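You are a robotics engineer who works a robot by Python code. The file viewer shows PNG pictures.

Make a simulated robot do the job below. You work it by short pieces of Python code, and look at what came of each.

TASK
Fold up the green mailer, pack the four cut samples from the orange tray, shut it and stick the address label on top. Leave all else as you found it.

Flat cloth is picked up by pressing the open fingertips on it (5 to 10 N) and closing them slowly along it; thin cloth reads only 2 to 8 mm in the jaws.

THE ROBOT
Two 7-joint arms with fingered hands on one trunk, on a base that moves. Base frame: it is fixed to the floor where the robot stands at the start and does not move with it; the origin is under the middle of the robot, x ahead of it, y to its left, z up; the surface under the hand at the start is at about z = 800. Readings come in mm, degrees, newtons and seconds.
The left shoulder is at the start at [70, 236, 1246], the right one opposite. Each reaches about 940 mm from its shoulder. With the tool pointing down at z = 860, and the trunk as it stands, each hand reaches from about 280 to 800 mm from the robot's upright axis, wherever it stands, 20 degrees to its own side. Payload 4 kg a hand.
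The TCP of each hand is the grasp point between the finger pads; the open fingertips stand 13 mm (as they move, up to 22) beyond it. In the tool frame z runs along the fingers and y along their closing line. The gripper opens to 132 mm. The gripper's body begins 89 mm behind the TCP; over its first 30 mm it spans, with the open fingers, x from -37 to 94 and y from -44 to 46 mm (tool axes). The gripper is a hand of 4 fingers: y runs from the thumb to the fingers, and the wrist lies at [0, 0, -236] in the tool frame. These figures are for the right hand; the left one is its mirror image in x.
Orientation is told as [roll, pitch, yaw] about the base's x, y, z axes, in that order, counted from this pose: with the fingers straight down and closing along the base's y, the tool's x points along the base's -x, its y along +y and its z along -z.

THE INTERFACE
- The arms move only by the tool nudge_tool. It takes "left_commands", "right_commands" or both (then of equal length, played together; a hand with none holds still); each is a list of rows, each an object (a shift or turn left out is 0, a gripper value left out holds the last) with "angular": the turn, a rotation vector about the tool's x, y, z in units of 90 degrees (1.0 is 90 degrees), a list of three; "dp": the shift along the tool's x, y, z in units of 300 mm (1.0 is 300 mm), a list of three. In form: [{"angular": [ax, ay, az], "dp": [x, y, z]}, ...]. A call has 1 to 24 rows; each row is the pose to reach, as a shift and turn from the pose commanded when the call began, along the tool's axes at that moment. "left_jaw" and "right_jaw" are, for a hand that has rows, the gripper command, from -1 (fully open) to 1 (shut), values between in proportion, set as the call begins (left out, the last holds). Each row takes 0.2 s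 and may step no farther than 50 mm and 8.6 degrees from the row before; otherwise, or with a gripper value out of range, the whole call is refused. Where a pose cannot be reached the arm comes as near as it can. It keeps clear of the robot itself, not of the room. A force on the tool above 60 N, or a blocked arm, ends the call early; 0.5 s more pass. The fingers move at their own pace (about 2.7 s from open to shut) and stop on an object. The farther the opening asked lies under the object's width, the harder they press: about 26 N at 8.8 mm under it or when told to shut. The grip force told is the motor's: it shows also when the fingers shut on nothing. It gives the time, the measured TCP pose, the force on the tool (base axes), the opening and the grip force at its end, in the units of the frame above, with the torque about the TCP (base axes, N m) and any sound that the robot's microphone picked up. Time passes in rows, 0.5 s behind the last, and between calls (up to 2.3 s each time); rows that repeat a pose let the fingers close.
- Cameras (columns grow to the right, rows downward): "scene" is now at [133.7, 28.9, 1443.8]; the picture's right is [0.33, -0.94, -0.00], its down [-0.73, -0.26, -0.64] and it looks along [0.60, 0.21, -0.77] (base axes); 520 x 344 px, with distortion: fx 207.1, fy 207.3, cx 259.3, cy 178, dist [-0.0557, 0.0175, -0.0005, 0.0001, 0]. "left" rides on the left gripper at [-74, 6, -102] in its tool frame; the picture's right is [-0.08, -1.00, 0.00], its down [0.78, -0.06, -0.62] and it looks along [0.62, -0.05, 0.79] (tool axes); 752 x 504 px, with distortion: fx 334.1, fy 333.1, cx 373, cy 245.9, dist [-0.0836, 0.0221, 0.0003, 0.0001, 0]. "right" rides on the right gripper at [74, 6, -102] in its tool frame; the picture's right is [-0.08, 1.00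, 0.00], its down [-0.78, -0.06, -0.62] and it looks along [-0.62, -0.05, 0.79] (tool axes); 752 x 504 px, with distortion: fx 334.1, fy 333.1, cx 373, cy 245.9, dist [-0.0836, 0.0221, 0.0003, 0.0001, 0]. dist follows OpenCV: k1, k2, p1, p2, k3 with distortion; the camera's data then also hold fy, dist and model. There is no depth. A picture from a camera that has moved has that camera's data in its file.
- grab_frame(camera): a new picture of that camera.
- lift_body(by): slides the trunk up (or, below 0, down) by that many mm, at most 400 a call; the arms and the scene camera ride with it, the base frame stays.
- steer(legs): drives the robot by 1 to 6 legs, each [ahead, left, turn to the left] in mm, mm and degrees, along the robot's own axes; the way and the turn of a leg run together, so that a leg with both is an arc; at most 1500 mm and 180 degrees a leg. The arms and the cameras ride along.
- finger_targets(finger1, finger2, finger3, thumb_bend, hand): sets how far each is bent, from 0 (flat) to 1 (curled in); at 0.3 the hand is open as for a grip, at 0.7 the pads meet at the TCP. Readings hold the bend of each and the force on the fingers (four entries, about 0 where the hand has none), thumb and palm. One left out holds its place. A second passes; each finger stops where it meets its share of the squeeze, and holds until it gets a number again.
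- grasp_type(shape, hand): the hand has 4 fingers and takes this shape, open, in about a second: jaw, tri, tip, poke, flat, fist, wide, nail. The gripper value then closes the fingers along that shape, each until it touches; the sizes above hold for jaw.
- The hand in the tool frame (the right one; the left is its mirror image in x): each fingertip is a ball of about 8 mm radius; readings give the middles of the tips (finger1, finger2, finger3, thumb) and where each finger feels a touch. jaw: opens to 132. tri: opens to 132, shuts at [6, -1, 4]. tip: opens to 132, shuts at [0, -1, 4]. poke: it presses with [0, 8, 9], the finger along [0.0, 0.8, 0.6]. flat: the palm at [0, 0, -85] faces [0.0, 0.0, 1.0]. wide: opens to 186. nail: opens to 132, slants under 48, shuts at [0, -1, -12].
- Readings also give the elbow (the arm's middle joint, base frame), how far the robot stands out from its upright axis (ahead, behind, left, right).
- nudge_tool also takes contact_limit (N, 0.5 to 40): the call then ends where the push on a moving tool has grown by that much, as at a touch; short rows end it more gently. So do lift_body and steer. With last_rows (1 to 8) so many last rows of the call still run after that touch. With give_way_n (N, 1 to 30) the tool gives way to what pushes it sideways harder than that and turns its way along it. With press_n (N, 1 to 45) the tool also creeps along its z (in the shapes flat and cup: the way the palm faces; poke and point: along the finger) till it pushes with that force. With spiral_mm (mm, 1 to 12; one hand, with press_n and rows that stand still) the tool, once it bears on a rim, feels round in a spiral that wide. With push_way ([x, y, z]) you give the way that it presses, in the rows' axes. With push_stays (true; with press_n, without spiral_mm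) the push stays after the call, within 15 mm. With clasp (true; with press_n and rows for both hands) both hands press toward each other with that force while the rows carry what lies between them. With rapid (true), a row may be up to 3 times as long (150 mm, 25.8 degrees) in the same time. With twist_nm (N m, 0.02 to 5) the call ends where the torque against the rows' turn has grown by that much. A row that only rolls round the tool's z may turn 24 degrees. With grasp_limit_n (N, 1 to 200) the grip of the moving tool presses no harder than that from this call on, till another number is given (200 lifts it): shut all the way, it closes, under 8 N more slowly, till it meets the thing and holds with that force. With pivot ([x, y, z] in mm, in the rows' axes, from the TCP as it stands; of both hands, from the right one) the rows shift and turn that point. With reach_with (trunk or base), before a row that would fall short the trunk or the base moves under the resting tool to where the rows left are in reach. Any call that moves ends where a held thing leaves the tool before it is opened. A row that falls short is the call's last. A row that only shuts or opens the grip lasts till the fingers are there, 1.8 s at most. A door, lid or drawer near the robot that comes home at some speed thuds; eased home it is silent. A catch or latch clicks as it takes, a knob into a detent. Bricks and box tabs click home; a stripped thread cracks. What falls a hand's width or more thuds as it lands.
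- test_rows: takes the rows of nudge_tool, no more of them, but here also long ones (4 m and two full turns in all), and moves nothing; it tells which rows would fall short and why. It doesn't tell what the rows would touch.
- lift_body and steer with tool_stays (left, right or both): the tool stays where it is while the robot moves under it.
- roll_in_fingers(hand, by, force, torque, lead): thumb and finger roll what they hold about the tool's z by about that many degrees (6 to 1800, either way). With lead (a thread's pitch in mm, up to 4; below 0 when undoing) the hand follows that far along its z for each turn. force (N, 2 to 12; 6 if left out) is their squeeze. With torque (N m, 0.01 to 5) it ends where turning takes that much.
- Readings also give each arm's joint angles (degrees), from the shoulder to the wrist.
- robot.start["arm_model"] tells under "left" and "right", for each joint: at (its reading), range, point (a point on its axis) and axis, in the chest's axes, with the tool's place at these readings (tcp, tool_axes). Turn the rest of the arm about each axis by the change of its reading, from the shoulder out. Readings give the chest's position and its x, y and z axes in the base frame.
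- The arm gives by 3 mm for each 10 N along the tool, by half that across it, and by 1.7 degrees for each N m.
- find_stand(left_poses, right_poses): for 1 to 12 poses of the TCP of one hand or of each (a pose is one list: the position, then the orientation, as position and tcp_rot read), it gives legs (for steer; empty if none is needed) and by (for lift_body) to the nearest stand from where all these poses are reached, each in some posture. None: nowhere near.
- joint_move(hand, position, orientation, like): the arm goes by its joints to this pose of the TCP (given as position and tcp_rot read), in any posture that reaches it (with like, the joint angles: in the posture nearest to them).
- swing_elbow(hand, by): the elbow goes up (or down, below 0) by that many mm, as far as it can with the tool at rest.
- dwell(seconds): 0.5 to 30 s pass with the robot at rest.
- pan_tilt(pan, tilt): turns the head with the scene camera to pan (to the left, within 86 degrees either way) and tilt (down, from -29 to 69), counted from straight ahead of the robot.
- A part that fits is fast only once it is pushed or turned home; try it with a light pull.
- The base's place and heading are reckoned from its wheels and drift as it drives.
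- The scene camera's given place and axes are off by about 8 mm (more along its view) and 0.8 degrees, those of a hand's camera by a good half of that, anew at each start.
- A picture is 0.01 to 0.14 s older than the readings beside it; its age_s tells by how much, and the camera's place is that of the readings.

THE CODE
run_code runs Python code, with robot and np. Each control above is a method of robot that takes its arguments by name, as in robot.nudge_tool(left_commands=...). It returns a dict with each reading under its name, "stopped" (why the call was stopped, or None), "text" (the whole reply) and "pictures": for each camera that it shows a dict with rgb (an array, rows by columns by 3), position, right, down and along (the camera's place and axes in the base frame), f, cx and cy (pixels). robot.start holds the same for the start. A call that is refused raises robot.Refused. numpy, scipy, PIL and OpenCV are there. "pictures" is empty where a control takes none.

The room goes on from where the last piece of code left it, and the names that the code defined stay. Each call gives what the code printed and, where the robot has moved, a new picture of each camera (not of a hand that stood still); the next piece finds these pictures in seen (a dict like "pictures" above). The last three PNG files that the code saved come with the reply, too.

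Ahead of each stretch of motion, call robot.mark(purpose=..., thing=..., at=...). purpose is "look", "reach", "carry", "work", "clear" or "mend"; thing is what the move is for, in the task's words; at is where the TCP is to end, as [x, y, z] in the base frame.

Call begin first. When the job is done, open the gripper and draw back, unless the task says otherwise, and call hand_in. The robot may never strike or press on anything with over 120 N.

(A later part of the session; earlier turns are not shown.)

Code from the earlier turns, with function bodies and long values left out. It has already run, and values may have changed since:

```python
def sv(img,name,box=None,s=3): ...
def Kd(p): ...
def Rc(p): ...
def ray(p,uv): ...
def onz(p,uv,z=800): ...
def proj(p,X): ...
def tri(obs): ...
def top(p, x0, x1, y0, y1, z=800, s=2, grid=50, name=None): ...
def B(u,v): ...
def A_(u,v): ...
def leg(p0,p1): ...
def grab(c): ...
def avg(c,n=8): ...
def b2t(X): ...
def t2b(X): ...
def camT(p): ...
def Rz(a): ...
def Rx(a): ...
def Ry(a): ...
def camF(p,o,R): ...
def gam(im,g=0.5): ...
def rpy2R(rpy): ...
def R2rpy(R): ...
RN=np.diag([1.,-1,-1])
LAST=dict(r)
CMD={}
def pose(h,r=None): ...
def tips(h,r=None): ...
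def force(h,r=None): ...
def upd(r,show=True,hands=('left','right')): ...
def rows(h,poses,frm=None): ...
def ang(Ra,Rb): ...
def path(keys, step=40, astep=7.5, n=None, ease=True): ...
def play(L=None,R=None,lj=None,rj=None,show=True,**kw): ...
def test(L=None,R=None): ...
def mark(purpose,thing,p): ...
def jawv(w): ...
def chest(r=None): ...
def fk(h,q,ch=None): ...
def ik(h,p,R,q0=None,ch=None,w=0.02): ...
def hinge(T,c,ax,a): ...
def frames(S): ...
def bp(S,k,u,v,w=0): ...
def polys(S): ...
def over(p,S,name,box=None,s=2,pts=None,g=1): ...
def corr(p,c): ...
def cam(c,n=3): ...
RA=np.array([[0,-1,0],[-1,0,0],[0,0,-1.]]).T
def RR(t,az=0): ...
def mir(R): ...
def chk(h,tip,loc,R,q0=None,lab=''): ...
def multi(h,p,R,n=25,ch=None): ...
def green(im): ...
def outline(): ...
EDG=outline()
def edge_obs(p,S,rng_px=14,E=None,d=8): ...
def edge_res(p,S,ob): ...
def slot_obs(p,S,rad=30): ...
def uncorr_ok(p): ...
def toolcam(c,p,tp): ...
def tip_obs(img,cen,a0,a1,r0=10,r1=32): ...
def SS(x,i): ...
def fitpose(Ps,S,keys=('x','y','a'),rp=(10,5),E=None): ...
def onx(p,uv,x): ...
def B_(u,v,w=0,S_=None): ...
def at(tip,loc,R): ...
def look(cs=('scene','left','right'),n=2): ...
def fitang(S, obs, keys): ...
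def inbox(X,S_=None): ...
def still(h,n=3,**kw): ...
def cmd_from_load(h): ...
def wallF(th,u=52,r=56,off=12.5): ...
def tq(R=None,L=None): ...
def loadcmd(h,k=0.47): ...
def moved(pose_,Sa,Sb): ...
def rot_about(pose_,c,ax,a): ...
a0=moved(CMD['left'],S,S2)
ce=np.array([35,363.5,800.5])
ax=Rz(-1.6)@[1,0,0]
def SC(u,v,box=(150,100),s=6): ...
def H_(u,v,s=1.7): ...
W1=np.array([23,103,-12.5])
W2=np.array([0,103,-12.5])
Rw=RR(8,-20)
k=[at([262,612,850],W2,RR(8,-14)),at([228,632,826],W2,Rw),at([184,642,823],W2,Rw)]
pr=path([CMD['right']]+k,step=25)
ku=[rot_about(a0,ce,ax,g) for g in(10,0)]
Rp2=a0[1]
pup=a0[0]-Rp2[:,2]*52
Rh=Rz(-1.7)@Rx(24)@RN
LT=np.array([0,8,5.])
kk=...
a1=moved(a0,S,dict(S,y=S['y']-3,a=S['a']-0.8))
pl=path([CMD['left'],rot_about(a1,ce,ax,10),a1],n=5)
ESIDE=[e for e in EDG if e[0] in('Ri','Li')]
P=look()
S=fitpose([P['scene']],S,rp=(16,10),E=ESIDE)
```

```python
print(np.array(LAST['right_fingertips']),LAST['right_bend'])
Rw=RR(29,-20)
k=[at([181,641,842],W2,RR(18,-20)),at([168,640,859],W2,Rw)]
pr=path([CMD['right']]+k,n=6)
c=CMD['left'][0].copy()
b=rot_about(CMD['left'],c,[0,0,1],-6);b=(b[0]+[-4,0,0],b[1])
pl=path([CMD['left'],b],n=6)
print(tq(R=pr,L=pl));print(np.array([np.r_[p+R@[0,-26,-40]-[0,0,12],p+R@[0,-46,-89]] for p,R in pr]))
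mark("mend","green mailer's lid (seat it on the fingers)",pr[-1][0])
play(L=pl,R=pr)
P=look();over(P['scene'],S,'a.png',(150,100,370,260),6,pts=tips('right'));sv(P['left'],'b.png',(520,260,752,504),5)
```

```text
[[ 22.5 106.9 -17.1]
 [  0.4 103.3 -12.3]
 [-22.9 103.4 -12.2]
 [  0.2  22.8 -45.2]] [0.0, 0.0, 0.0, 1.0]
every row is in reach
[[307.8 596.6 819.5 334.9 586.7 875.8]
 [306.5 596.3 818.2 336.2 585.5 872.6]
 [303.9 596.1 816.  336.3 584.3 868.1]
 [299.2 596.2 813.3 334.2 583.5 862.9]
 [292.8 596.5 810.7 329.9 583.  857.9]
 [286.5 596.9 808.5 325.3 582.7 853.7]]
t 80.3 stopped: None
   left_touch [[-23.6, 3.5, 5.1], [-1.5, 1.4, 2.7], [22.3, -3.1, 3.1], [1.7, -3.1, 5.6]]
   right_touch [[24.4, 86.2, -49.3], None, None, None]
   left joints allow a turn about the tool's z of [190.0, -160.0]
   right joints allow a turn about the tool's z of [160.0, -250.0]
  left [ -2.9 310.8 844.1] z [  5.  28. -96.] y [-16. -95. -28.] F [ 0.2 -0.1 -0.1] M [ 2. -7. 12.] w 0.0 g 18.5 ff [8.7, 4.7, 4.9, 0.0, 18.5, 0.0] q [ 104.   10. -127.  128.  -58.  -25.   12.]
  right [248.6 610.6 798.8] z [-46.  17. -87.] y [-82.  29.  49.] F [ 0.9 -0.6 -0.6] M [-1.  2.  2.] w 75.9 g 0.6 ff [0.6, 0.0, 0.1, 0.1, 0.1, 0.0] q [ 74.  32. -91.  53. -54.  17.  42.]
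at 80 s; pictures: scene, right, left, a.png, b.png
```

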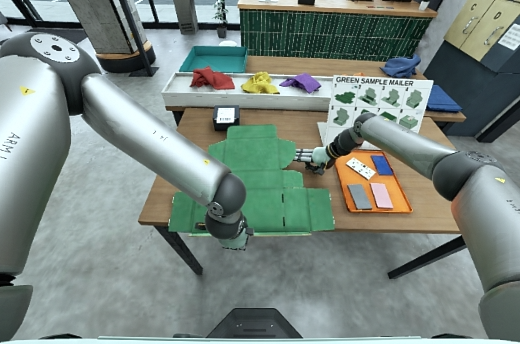

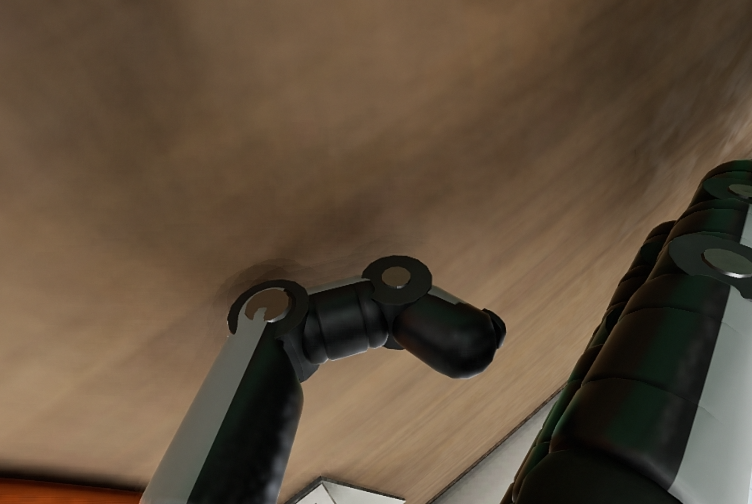

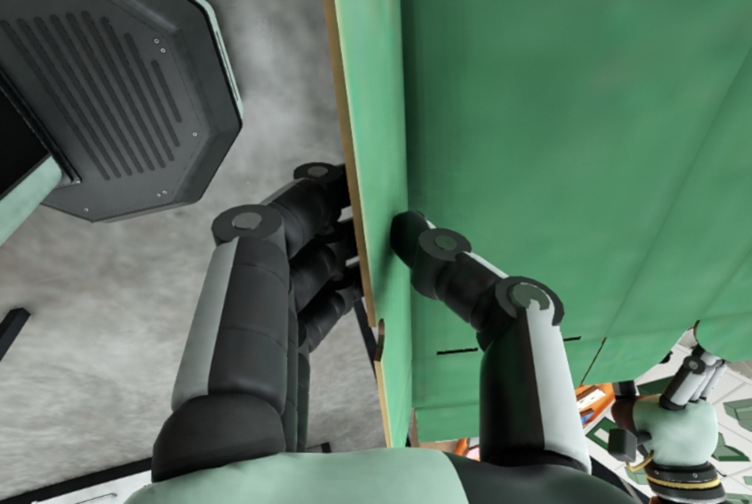

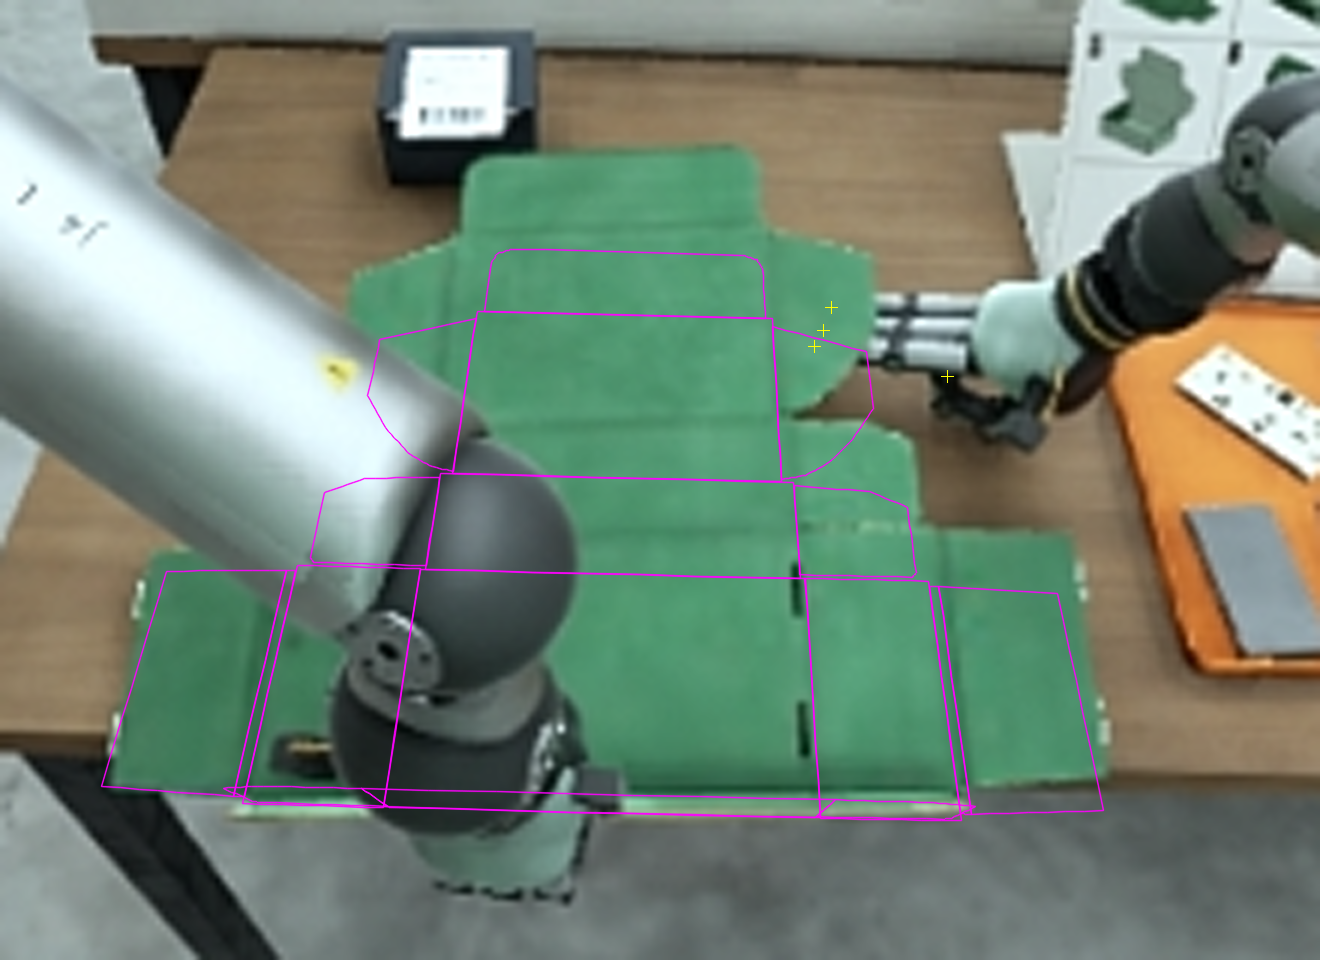

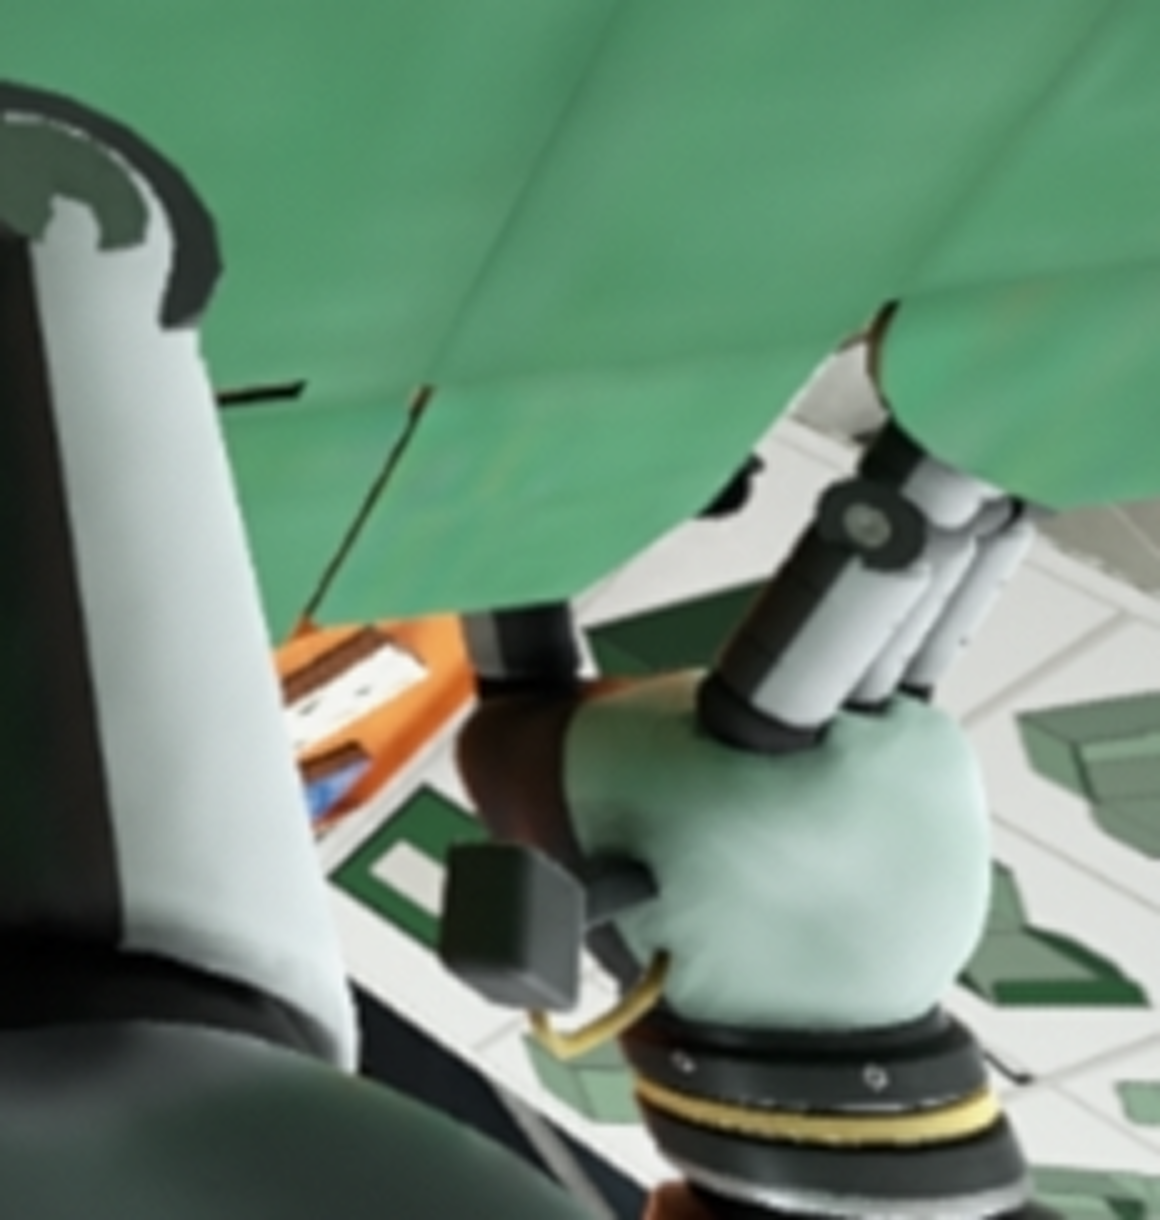

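```python
S=dict(S,x=33.,y=408.,a=-0.5)
LTH=np.array([0,-60,4.])
Rh=Rz(-1)@Rx(10)@RN
h1=at(B_(-30,-16,14),LTH,Rh)
pl=[CMD['left']]*3+path([CMD['left'],h1],n=5)
mark("work","green mailer's base (hold it down)",h1[0])
play(L=pl,lj=jawv(100))
print(np.array(LAST['left_fingertips']),inbox(tips('left')))
still('left',7,press_n=34,push_stays=True)
print(np.array(LAST['left_fingertips']),inbox(tips('left')))
P=look();S=fitpose([P['scene']],S,rp=(16,10),E=ESIDE)
over(P['scene'],S,'a.png',(150,100,370,260),6,pts=tips('right'));over(P['left'],S,'b.png',None,1.7);
```

```text
t 84.8 stopped: None
   left_touch [None, None, None, [-1.8, -65.2, 13.8]]
   right_touch [[26.3, 86.6, -48.1], None, None, None]
   left joints allow a turn about the tool's z of [190.0, -170.0]
  left [  2.9 333.2 812.3] z [  1.  19. -98.] y [ -1. -98. -19.] F [-0.8 -4.8  8.9] M [53.  2.  9.] w 99.0 g 0.0 ff [0.0, 0.0, 0.0, 0.0, 9.2, 0.0] q [  99.   10. -127.  118.  -56.  -18.   12.]
  right [247.3 610.4 799. ] z [-46.  17. -87.] y [-82.  30.  49.] F [ 0.6  0.  -2.3] M [-3. -8. -4.] w 75.1 g 0.7 ff [1.7, 0.0, 0.0, 0.0, 0.0, 0.0] q [ 74.  31. -91.  52. -55.  17.  42.]
[[-22.8  57.3   4.9]
 [ -0.2  57.8   4.3]
 [ 23.   58.7   5.1]
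 [  0.3 -57.9   4.4]] [[ -52.3 -130.2   -7.3]
 [ -29.7 -130.9   -6.6]
 [  -6.5 -131.7   -7.4]
 [ -29.   -17.4   15.7]]
t 86.8 stopped: None
   left_mean force [-2.04, -8.02, 19.45]
   left_still pressing with 34
   left_touch [None, None, None, [-1.3, -67.3, 11.2]]
   right_mean force [0.54, 1.53, -2.23]
   right_touch [[27.6, 108.1, -17.7], None, None, None]
   left joints allow a turn about the tool's z of [190.0, -170.0]
  left [  3.2 337.6 797. ] z [  1.  25. -97.] y [ -0. -97. -25.] F [-4.9 -9.1 28.4] M [197.   2.  34.] w 100.7 g 0.1 ff [0.1, 0.1, 0.0, 0.0, 28.5, 0.0] q [  97.    9. -128.  116.  -56.  -23.   12.]
  right [248.  610.7 799.1] z [-45.  17. -88.] y [-82.  30.  48.] F [ 0.9  1.3 -2.4] M [-12.  -2. -13.] w 72.9 g 1.6 ff [3.0, 0.0, 0.1, 0.0, 0.0, 0.0] q [ 74.  31. -92.  51. -55.  17.  42.]
[[-22.8  57.3   4.9]
 [ -0.2  57.8   4.3]
 [ 23.   58.7   5.1]
 [ -0.6 -62.6   3.3]] [[ -51.7 -125.   -25.5]
 [ -29.1 -125.6  -24.8]
 [  -5.9 -126.3  -25.6]
 [ -30.1   -9.2    5.7]]
fit {'x': 27.3, 'y': 421.4, 'a': 2.8} [23] rms 0.35
at 87 s; pictures: scene, right, left, a.png, b.png
```

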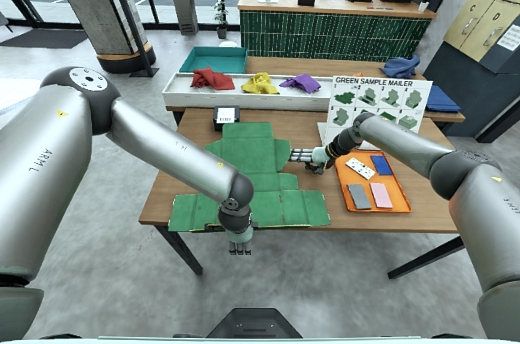

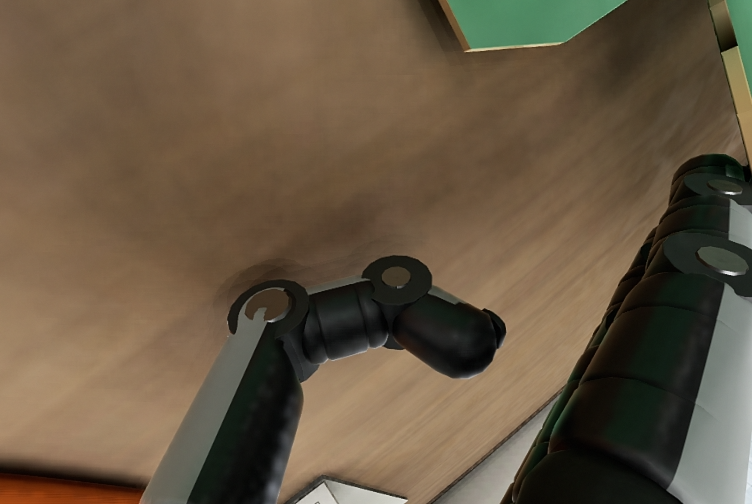

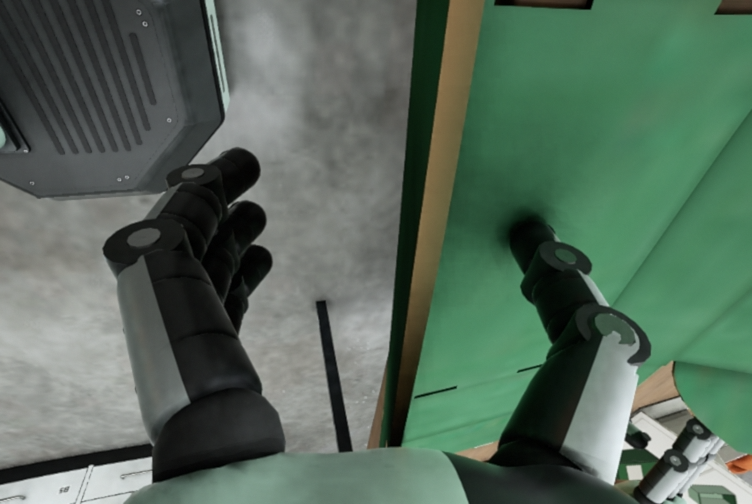

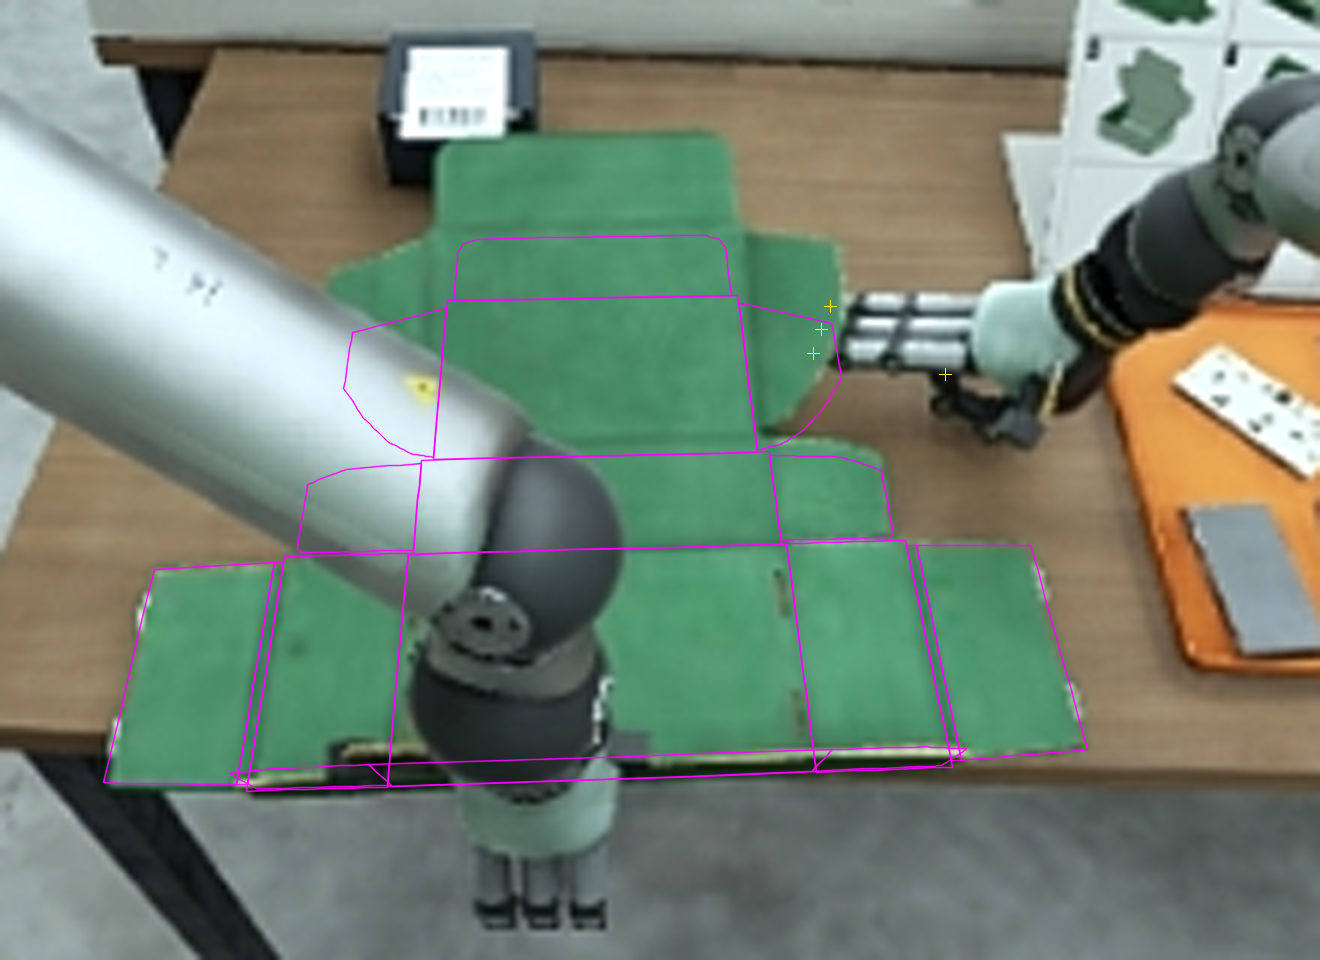

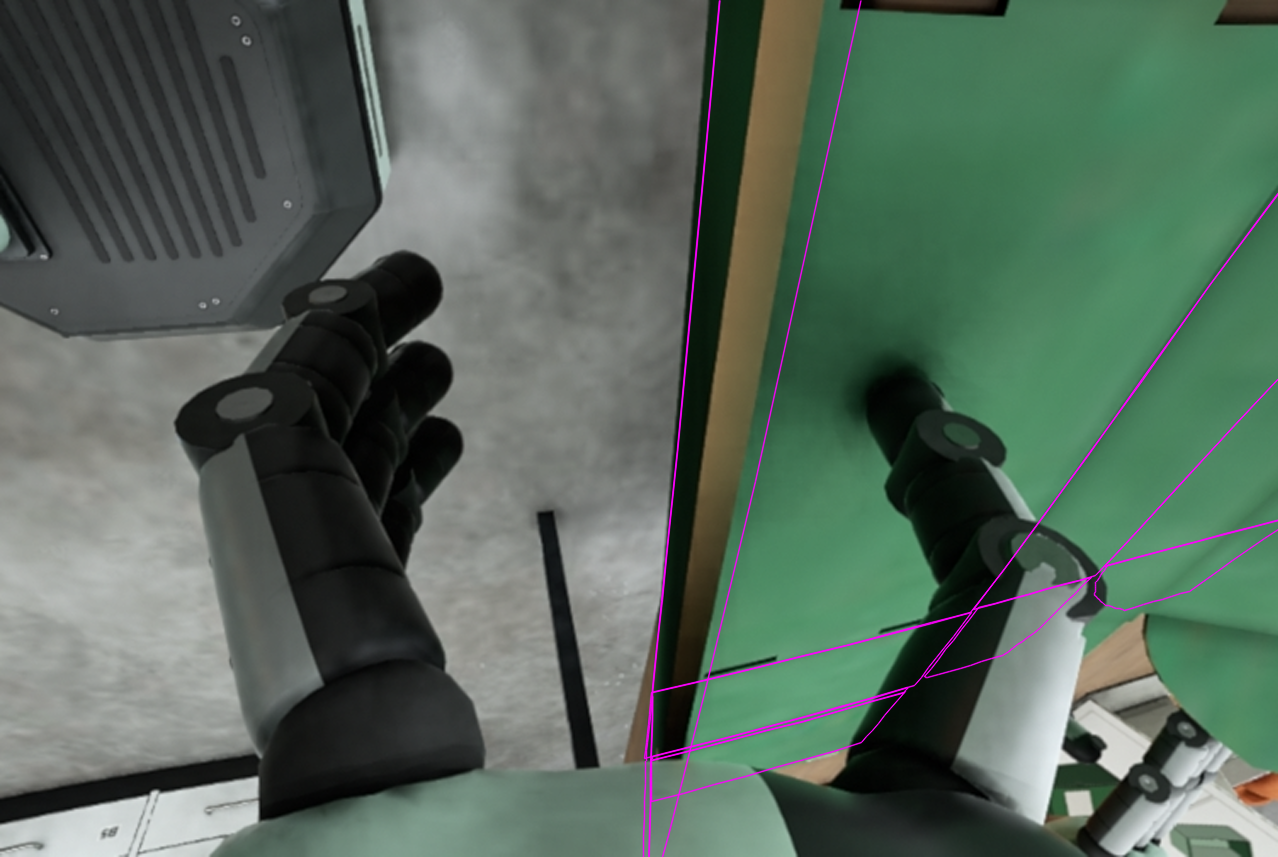

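```python
sc=P['scene']
S=fitang(dict(S,B=20,lid=10,wR=30),[(sc,'lid',(108,153),SC(765,435)),(sc,'lid',(108,304),SC(738,222)),(sc,'tuck',(88,372),SC(712,130)),(sc,'wR',(174.5,273),SC(838,240)),(sc,'eBR',(189,135),SC(881,452)),(P['right'],'eBR',(189,135),(466,50)),(P['right'],'eBR',(165,147),(561,43)),(sc,'tuck',(-88,372),SC(458,133))],['B','lid','wR','tuck','eBR'])
print(inbox(tips('right')),inbox(tips('left')),inbox(pose('left')[0]))
over(sc,S,'a.png',(150,100,370,260),6);over(P['right'],S,'b.png',None,1.7);
```

```text
{'B': 22.2, 'lid': -2.5, 'wR': 33.2, 'tuck': 14.4, 'eBR': -1.0} [-0.6 -0.7  1.6  0.6  0.5 -0.   0.4 -0.4  0.9  0.5  5.9 11.8  2.4 10.6  0.4  0. ]
[[144.2 189.9  55.8]
 [151.8 211.2  56.3]
 [160.9 232.7  56.2]
 [231.4 177.5  46.2]] [[ -53.8 -135.5  -25.5]
 [ -31.3 -137.4  -24.8]
 [  -8.2 -139.4  -25.6]
 [ -25.5  -21.1    5.7]] [-28.2 -82.5  -6.5]
at 87 s; pictures: a.png, b.png
```

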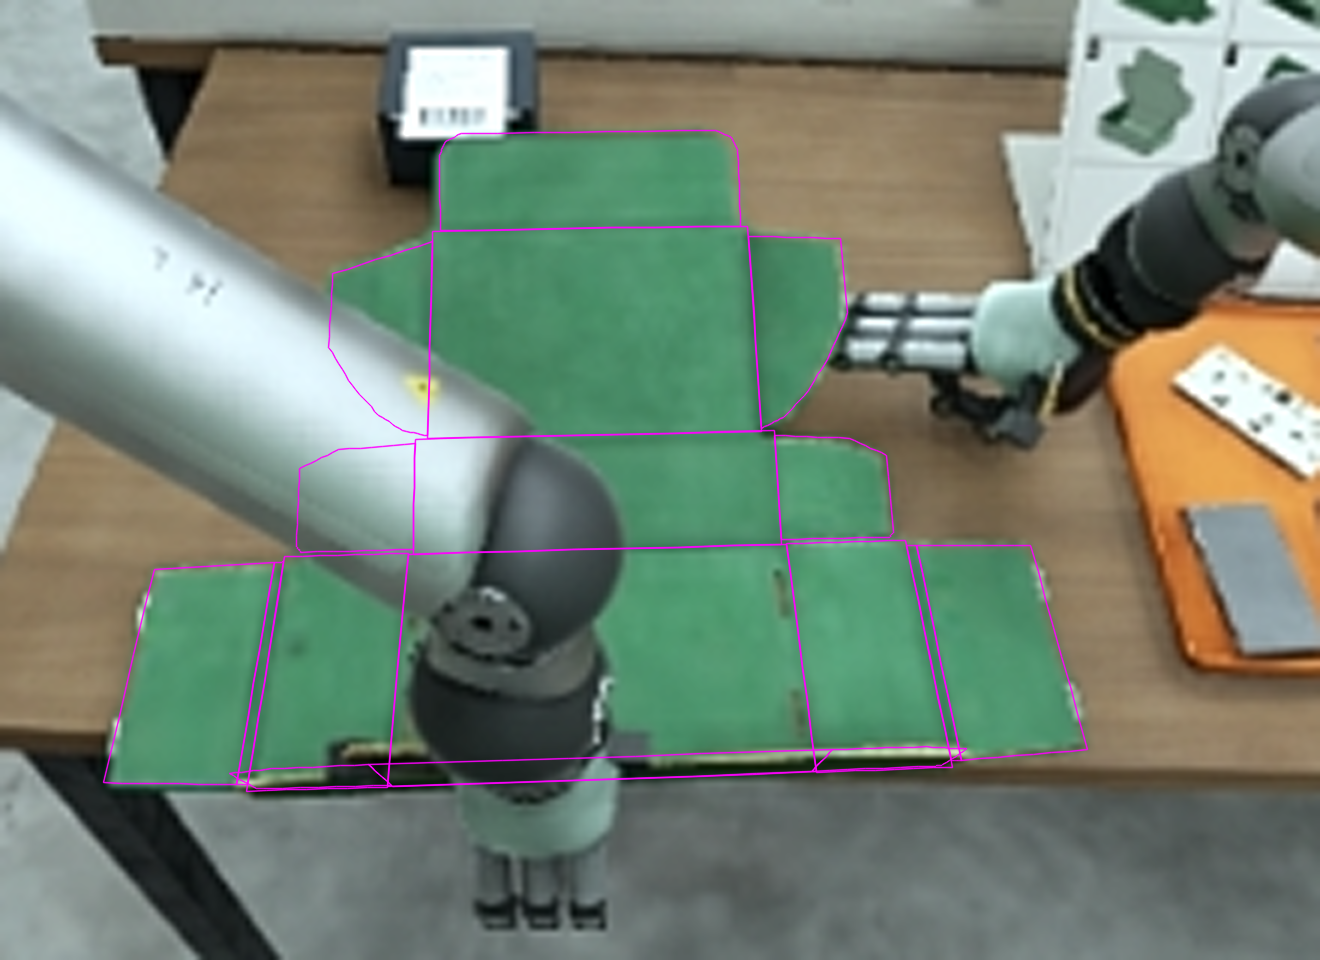

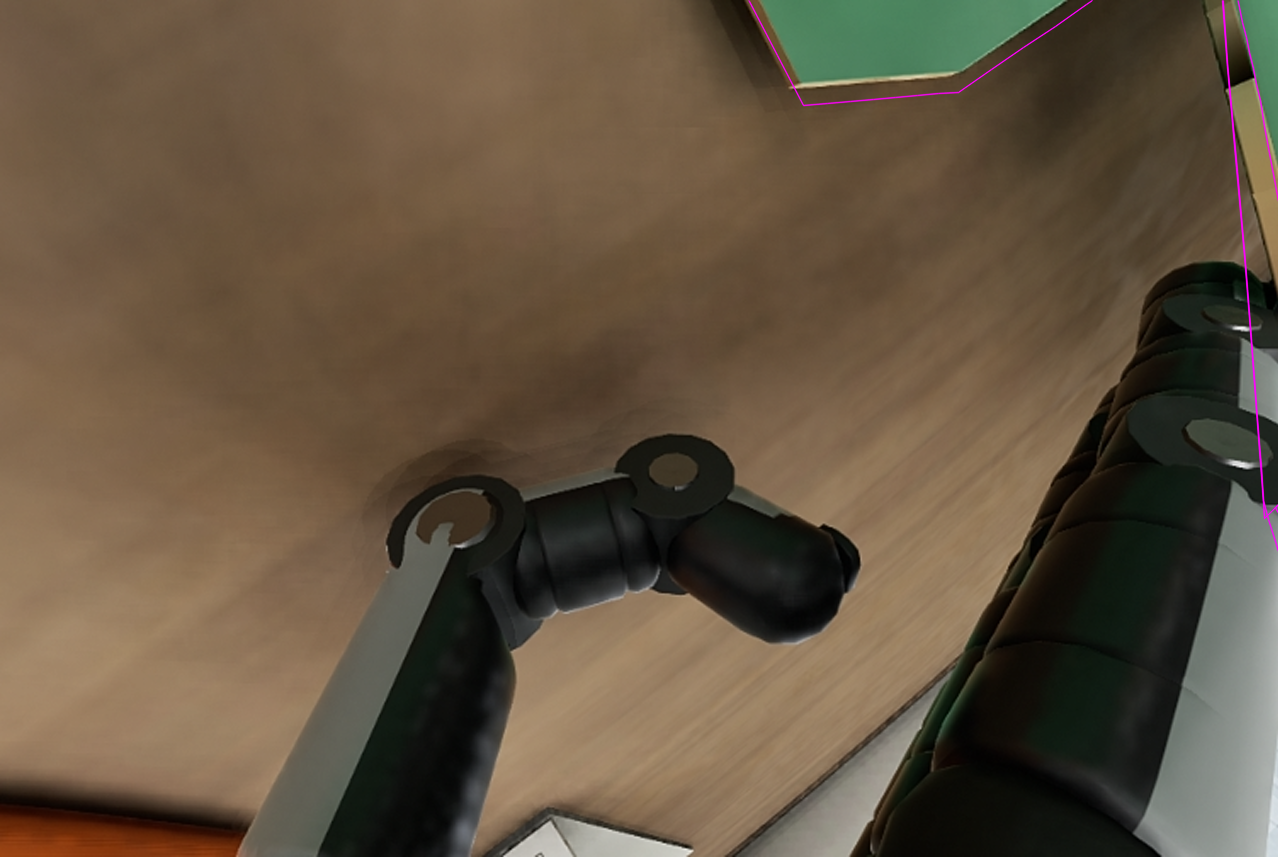

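```python
def polB(u,ph,rho): return B_(u,77.5+rho*np.cos(np.radians(ph)),rho*np.sin(np.radians(ph)))
k=[at(polB(116,28,123),W1,RR(29,-17)),at(polB(96,35,116),W1,RR(28,-11)),at(polB(92,50,106),W1,RR(26,-2)),at(polB(92,68,99),W1,RR(24,8)),at(polB(92,86,96),W1,RR(21,13))]
pr=path([CMD['right']]+k,step=16);print(len(pr),tq(R=pr))
mark("work","green mailer's back wall",pr[-1][0])
play(R=pr)
P=look();S=fitpose([P['scene']],S,rp=(16,10),E=ESIDE);S.update(B=88,lid=10,wR=10,tuck=0,eBR=0)
print(inbox(tips('right')),inbox(tips('left')))
over(P['scene'],S,'a.png',(150,50,370,260),5,pts=tips('right'));over(P['left'],S,'b.png',None,1.7);
```

```text
8 every row is in reach
t 89.7 stopped: None
   left_still pressing with 34
   left_touch [None, None, None, [-1.5, -63.8, 11.3]]
   right joints allow a turn about the tool's z of [160.0, -220.0]
  left [  3.6 340.7 797.3] z [  1.  26. -97.] y [ -0. -97. -26.] F [-4.9 -4.  35.2] M [229.   5.  33.] w 99.6 g 0.1 ff [0.1, 0.1, 0.0, 0.1, 35.1, 0.0] q [  97.    9. -128.  116.  -56.  -24.   12.]
  right [198.8 552.2 850.8] z [-35.  -8. -93.] y [-91. -21.  36.] F [-1.1 -0.6 -0.5] M [-1.  2.  1.] w 74.0 g 0.0 ff [0.0, 0.0, 0.1, 0.1, 0.0, 0.0] q [  87.   25. -105.   58.  -66.   25.   24.]
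fit {'x': 26.6, 'y': 424.5, 'a': 4.1} [34] rms 0.27
[[ 93.4  78.3  97.7]
 [ 89.7 101.2  97. ]
 [ 86.3 123.   97.3]
 [175.9 114.   97.7]] [[ -55.7 -134.2  -25.9]
 [ -33.2 -136.6  -25.2]
 [ -10.1 -139.   -26. ]
 [ -24.1  -22.     5.2]]
at 90 s; pictures: scene, right, left, a.png, b.png
```

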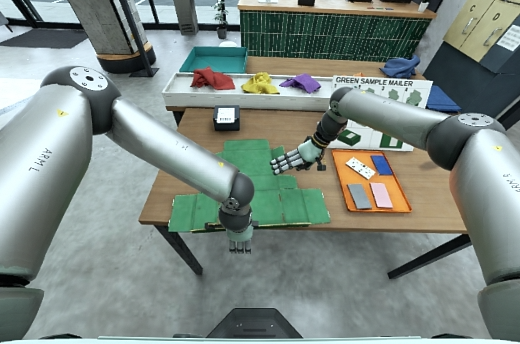

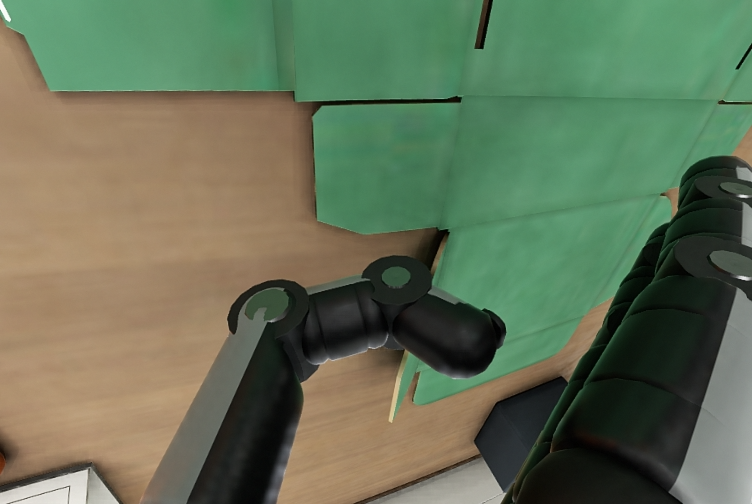

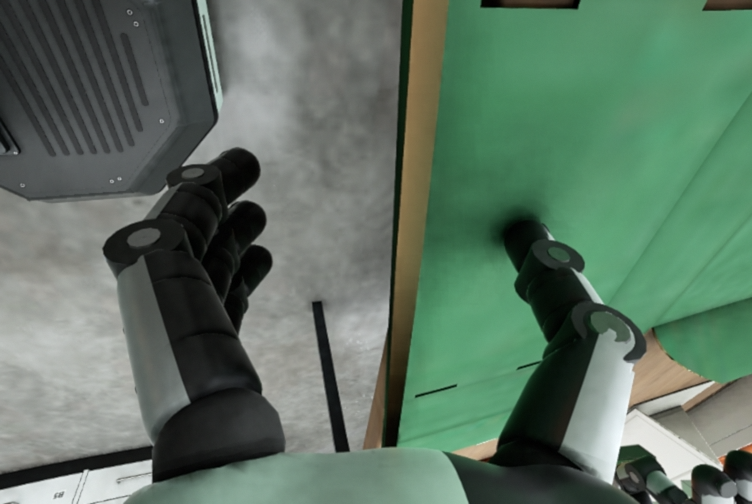

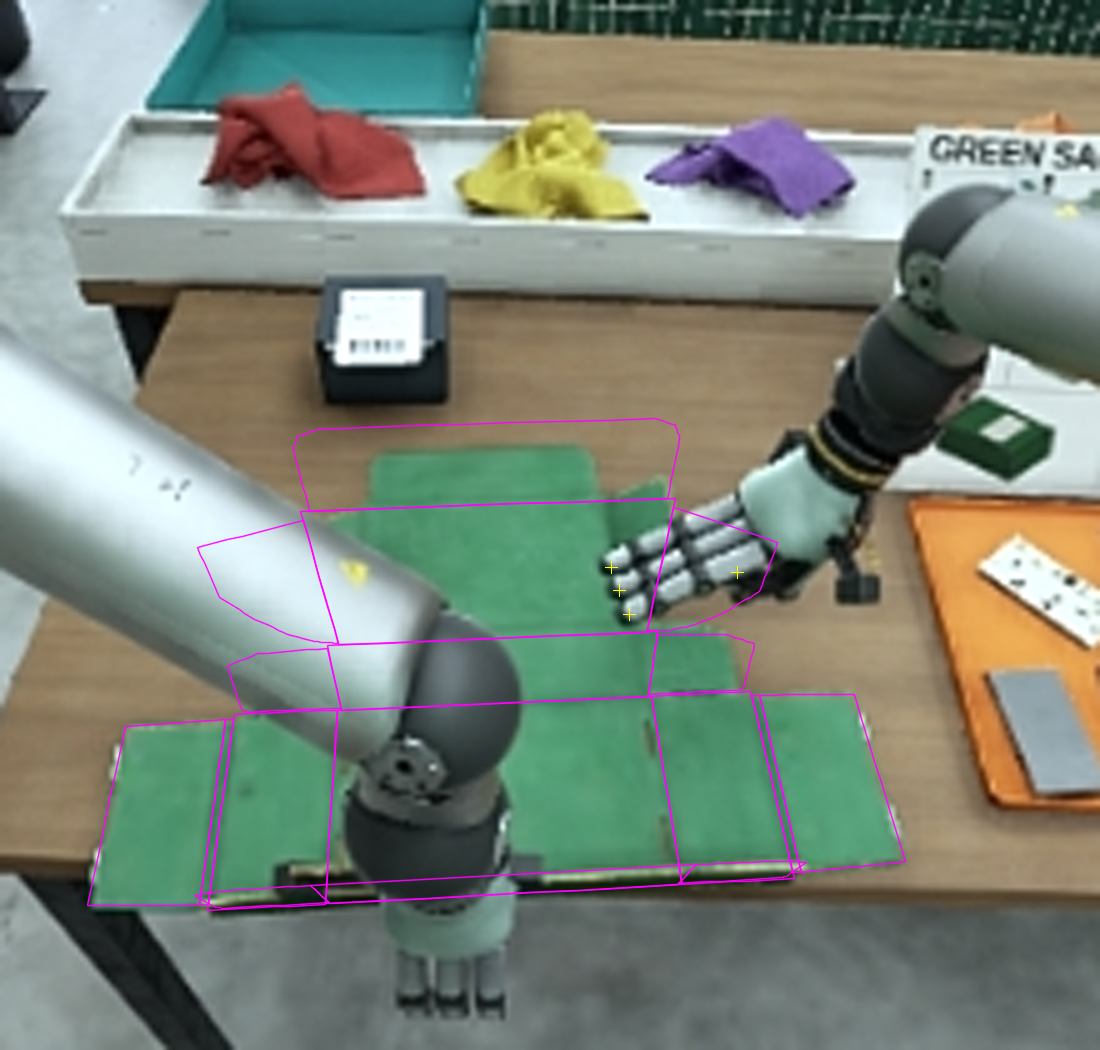

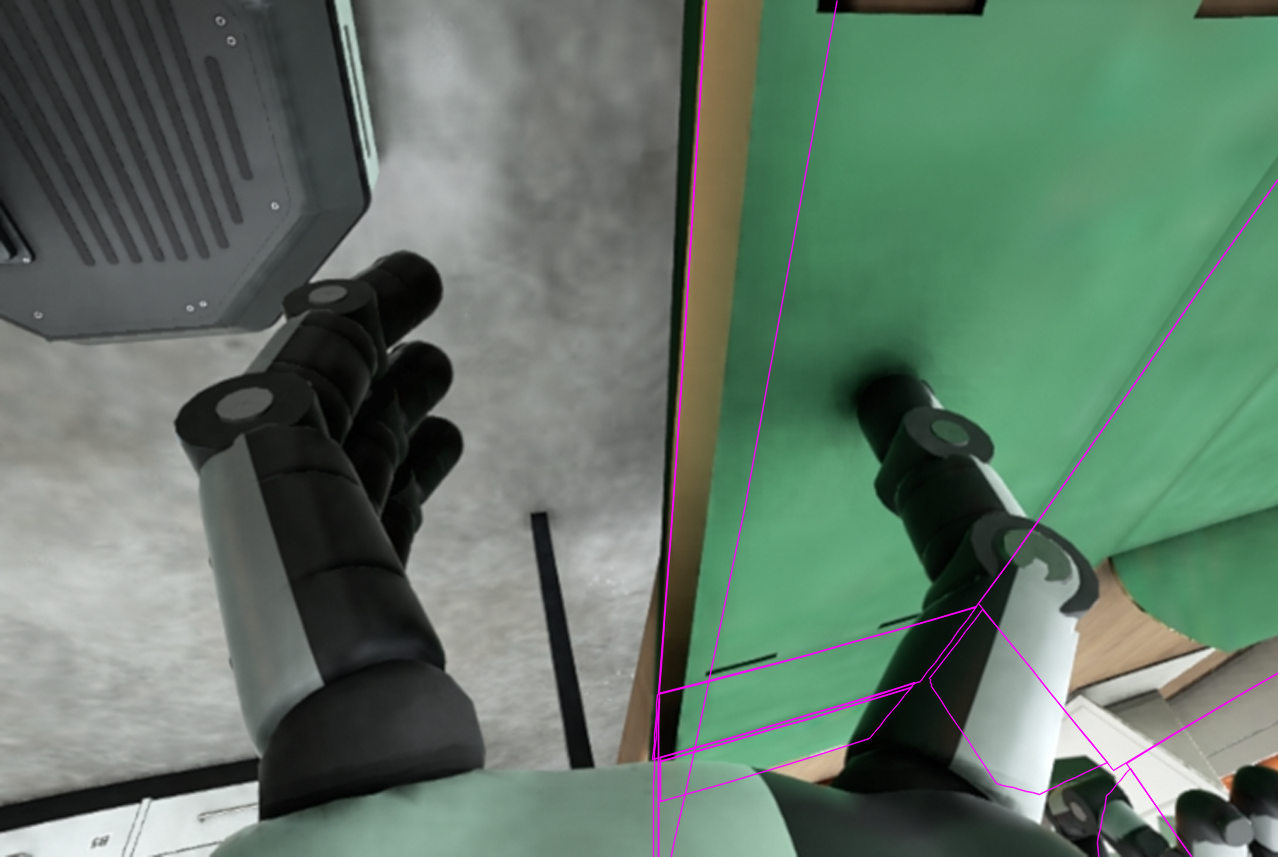

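```python
pr_=P['right']
S=fitang(dict(S,B=2,lid=0,wR=50,tuck=0),[(pr_,'wR',(174.5,273),(393,421)),(pr_,'lid',(108,153),(448,231)),(pr_,'lid',(108,304),(419,372)),(pr_,'eBR',(189,135),(317,221)),(pr_,'eBR',(165,147),(366,234)),(pr_,'lid',(-108,153),(664,194))],['B','lid','wR'])
over(pr_,S,'a.png',None,1.7);over(P['scene'],S,'b.png',(150,100,370,260),6);
```

```text
{'B': 1.4, 'lid': -2.4, 'wR': 46.1} [-1.5  3.5  2.7 -0.8 -5.3  0.4  0.9  1.4 -3.4  1.7 -4.3  1.6]
at 90 s; pictures: a.png, b.png
```

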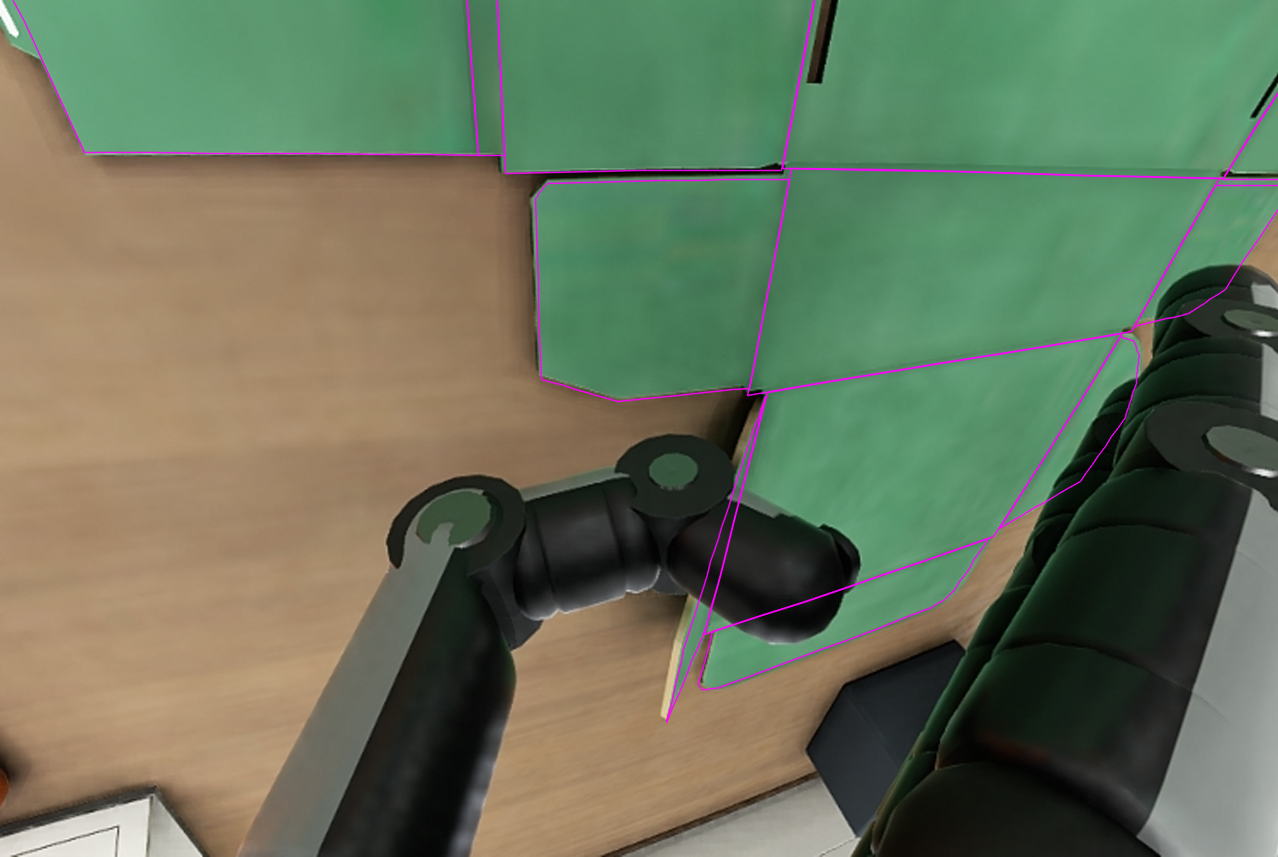

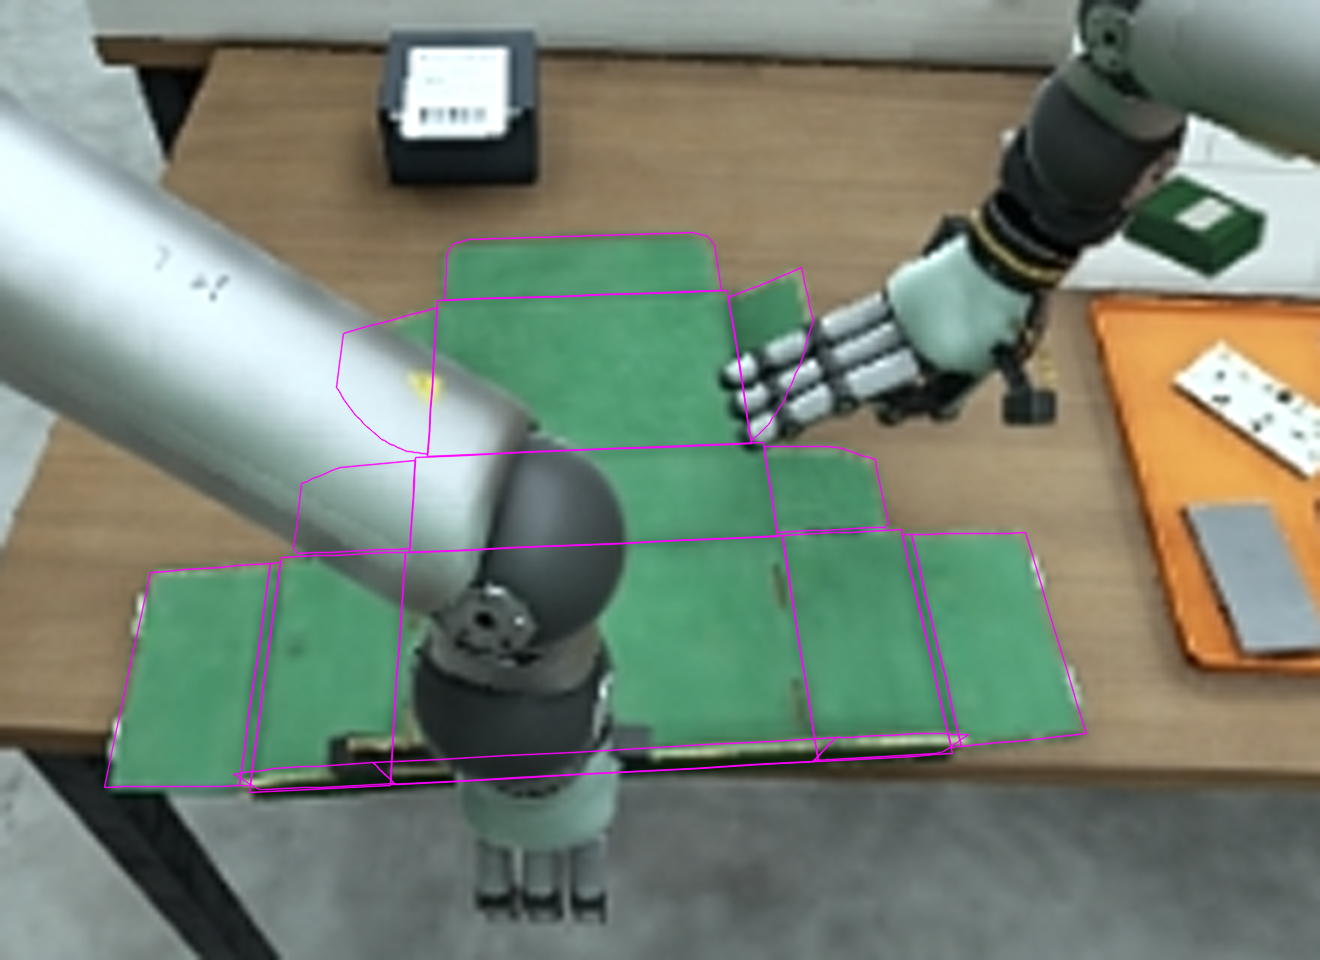

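```python
S.update(B=0,lid=0)
Rg=Rz(S['a'])@Rx(30)@RA
pg=B_(112,243,38);pa=pg-Rg[:,2]*62
pr=path([CMD['right'],(B_(150,150,85),Rz(8)@Rx(12)@RR(10)),(pa,Rg)],n=10)
def wingP(B,lid): return bp(dict(S,B=B,lid=lid,wR=90),'wR',108+38,243)+Rz(S['a'])@[1.,0,0]
arc=[(wingP(b,12*b/100),Rz(S['a'])@Rx(30+8*b/100)@RA) for b in np.linspace(0,102,11)]
print(tq(R=pr+path([pr[-1],(pg,Rg)],n=3)+arc));print(ik('right',*arc[-1])[0],inbox(arc[-1][0]))
mark("mend","green mailer's lid wing",pg)
play(R=pr,rj=jawv(104))
print(np.array(LAST['right_fingertips']))
P=look();over(P['right'],S,'a.png',None,1.7);
```

```text
every row is in reach
[ 110.6   19.3 -121.8  129.3  -67.   -36.8  103.1] [109.   -9.8 140.3]
t 92.8 stopped: None
   left_still pressing with 34
   left_touch [None, None, None, [-1.8, -63.7, 12.3]]
   right joints allow a turn about the tool's z of [300.0, -250.0]
  left [  3.5 340.8 797.5] z [  1.  26. -97.] y [ -1. -97. -26.] F [-4.8 -3.4 34.8] M [227.   2.  31.] w 99.1 g 0.0 ff [0.0, 0.1, 0.0, 0.1, 34.5, 0.0] q [  97.    9. -128.  116.  -56.  -23.   12.]
  right [124.9 641.6 896.3] z [ -4.  50. -87.] y [-100.   -8.    0.] F [ 0.1  0.2 -0.1] M [3. 1. 0.] w 103.5 g 0.0 ff [0.0, 0.0, 0.0, 0.0, 0.0, 0.0] q [  90.   17. -105.   73.  -56.  -19.   50.]
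[[ 23.4  59.8   4.5]
 [ -0.1  60.    4.8]
 [-22.8  60.    4.7]
 [  0.8 -62.4   3. ]]
at 93 s; pictures: scene, right, a.png
```

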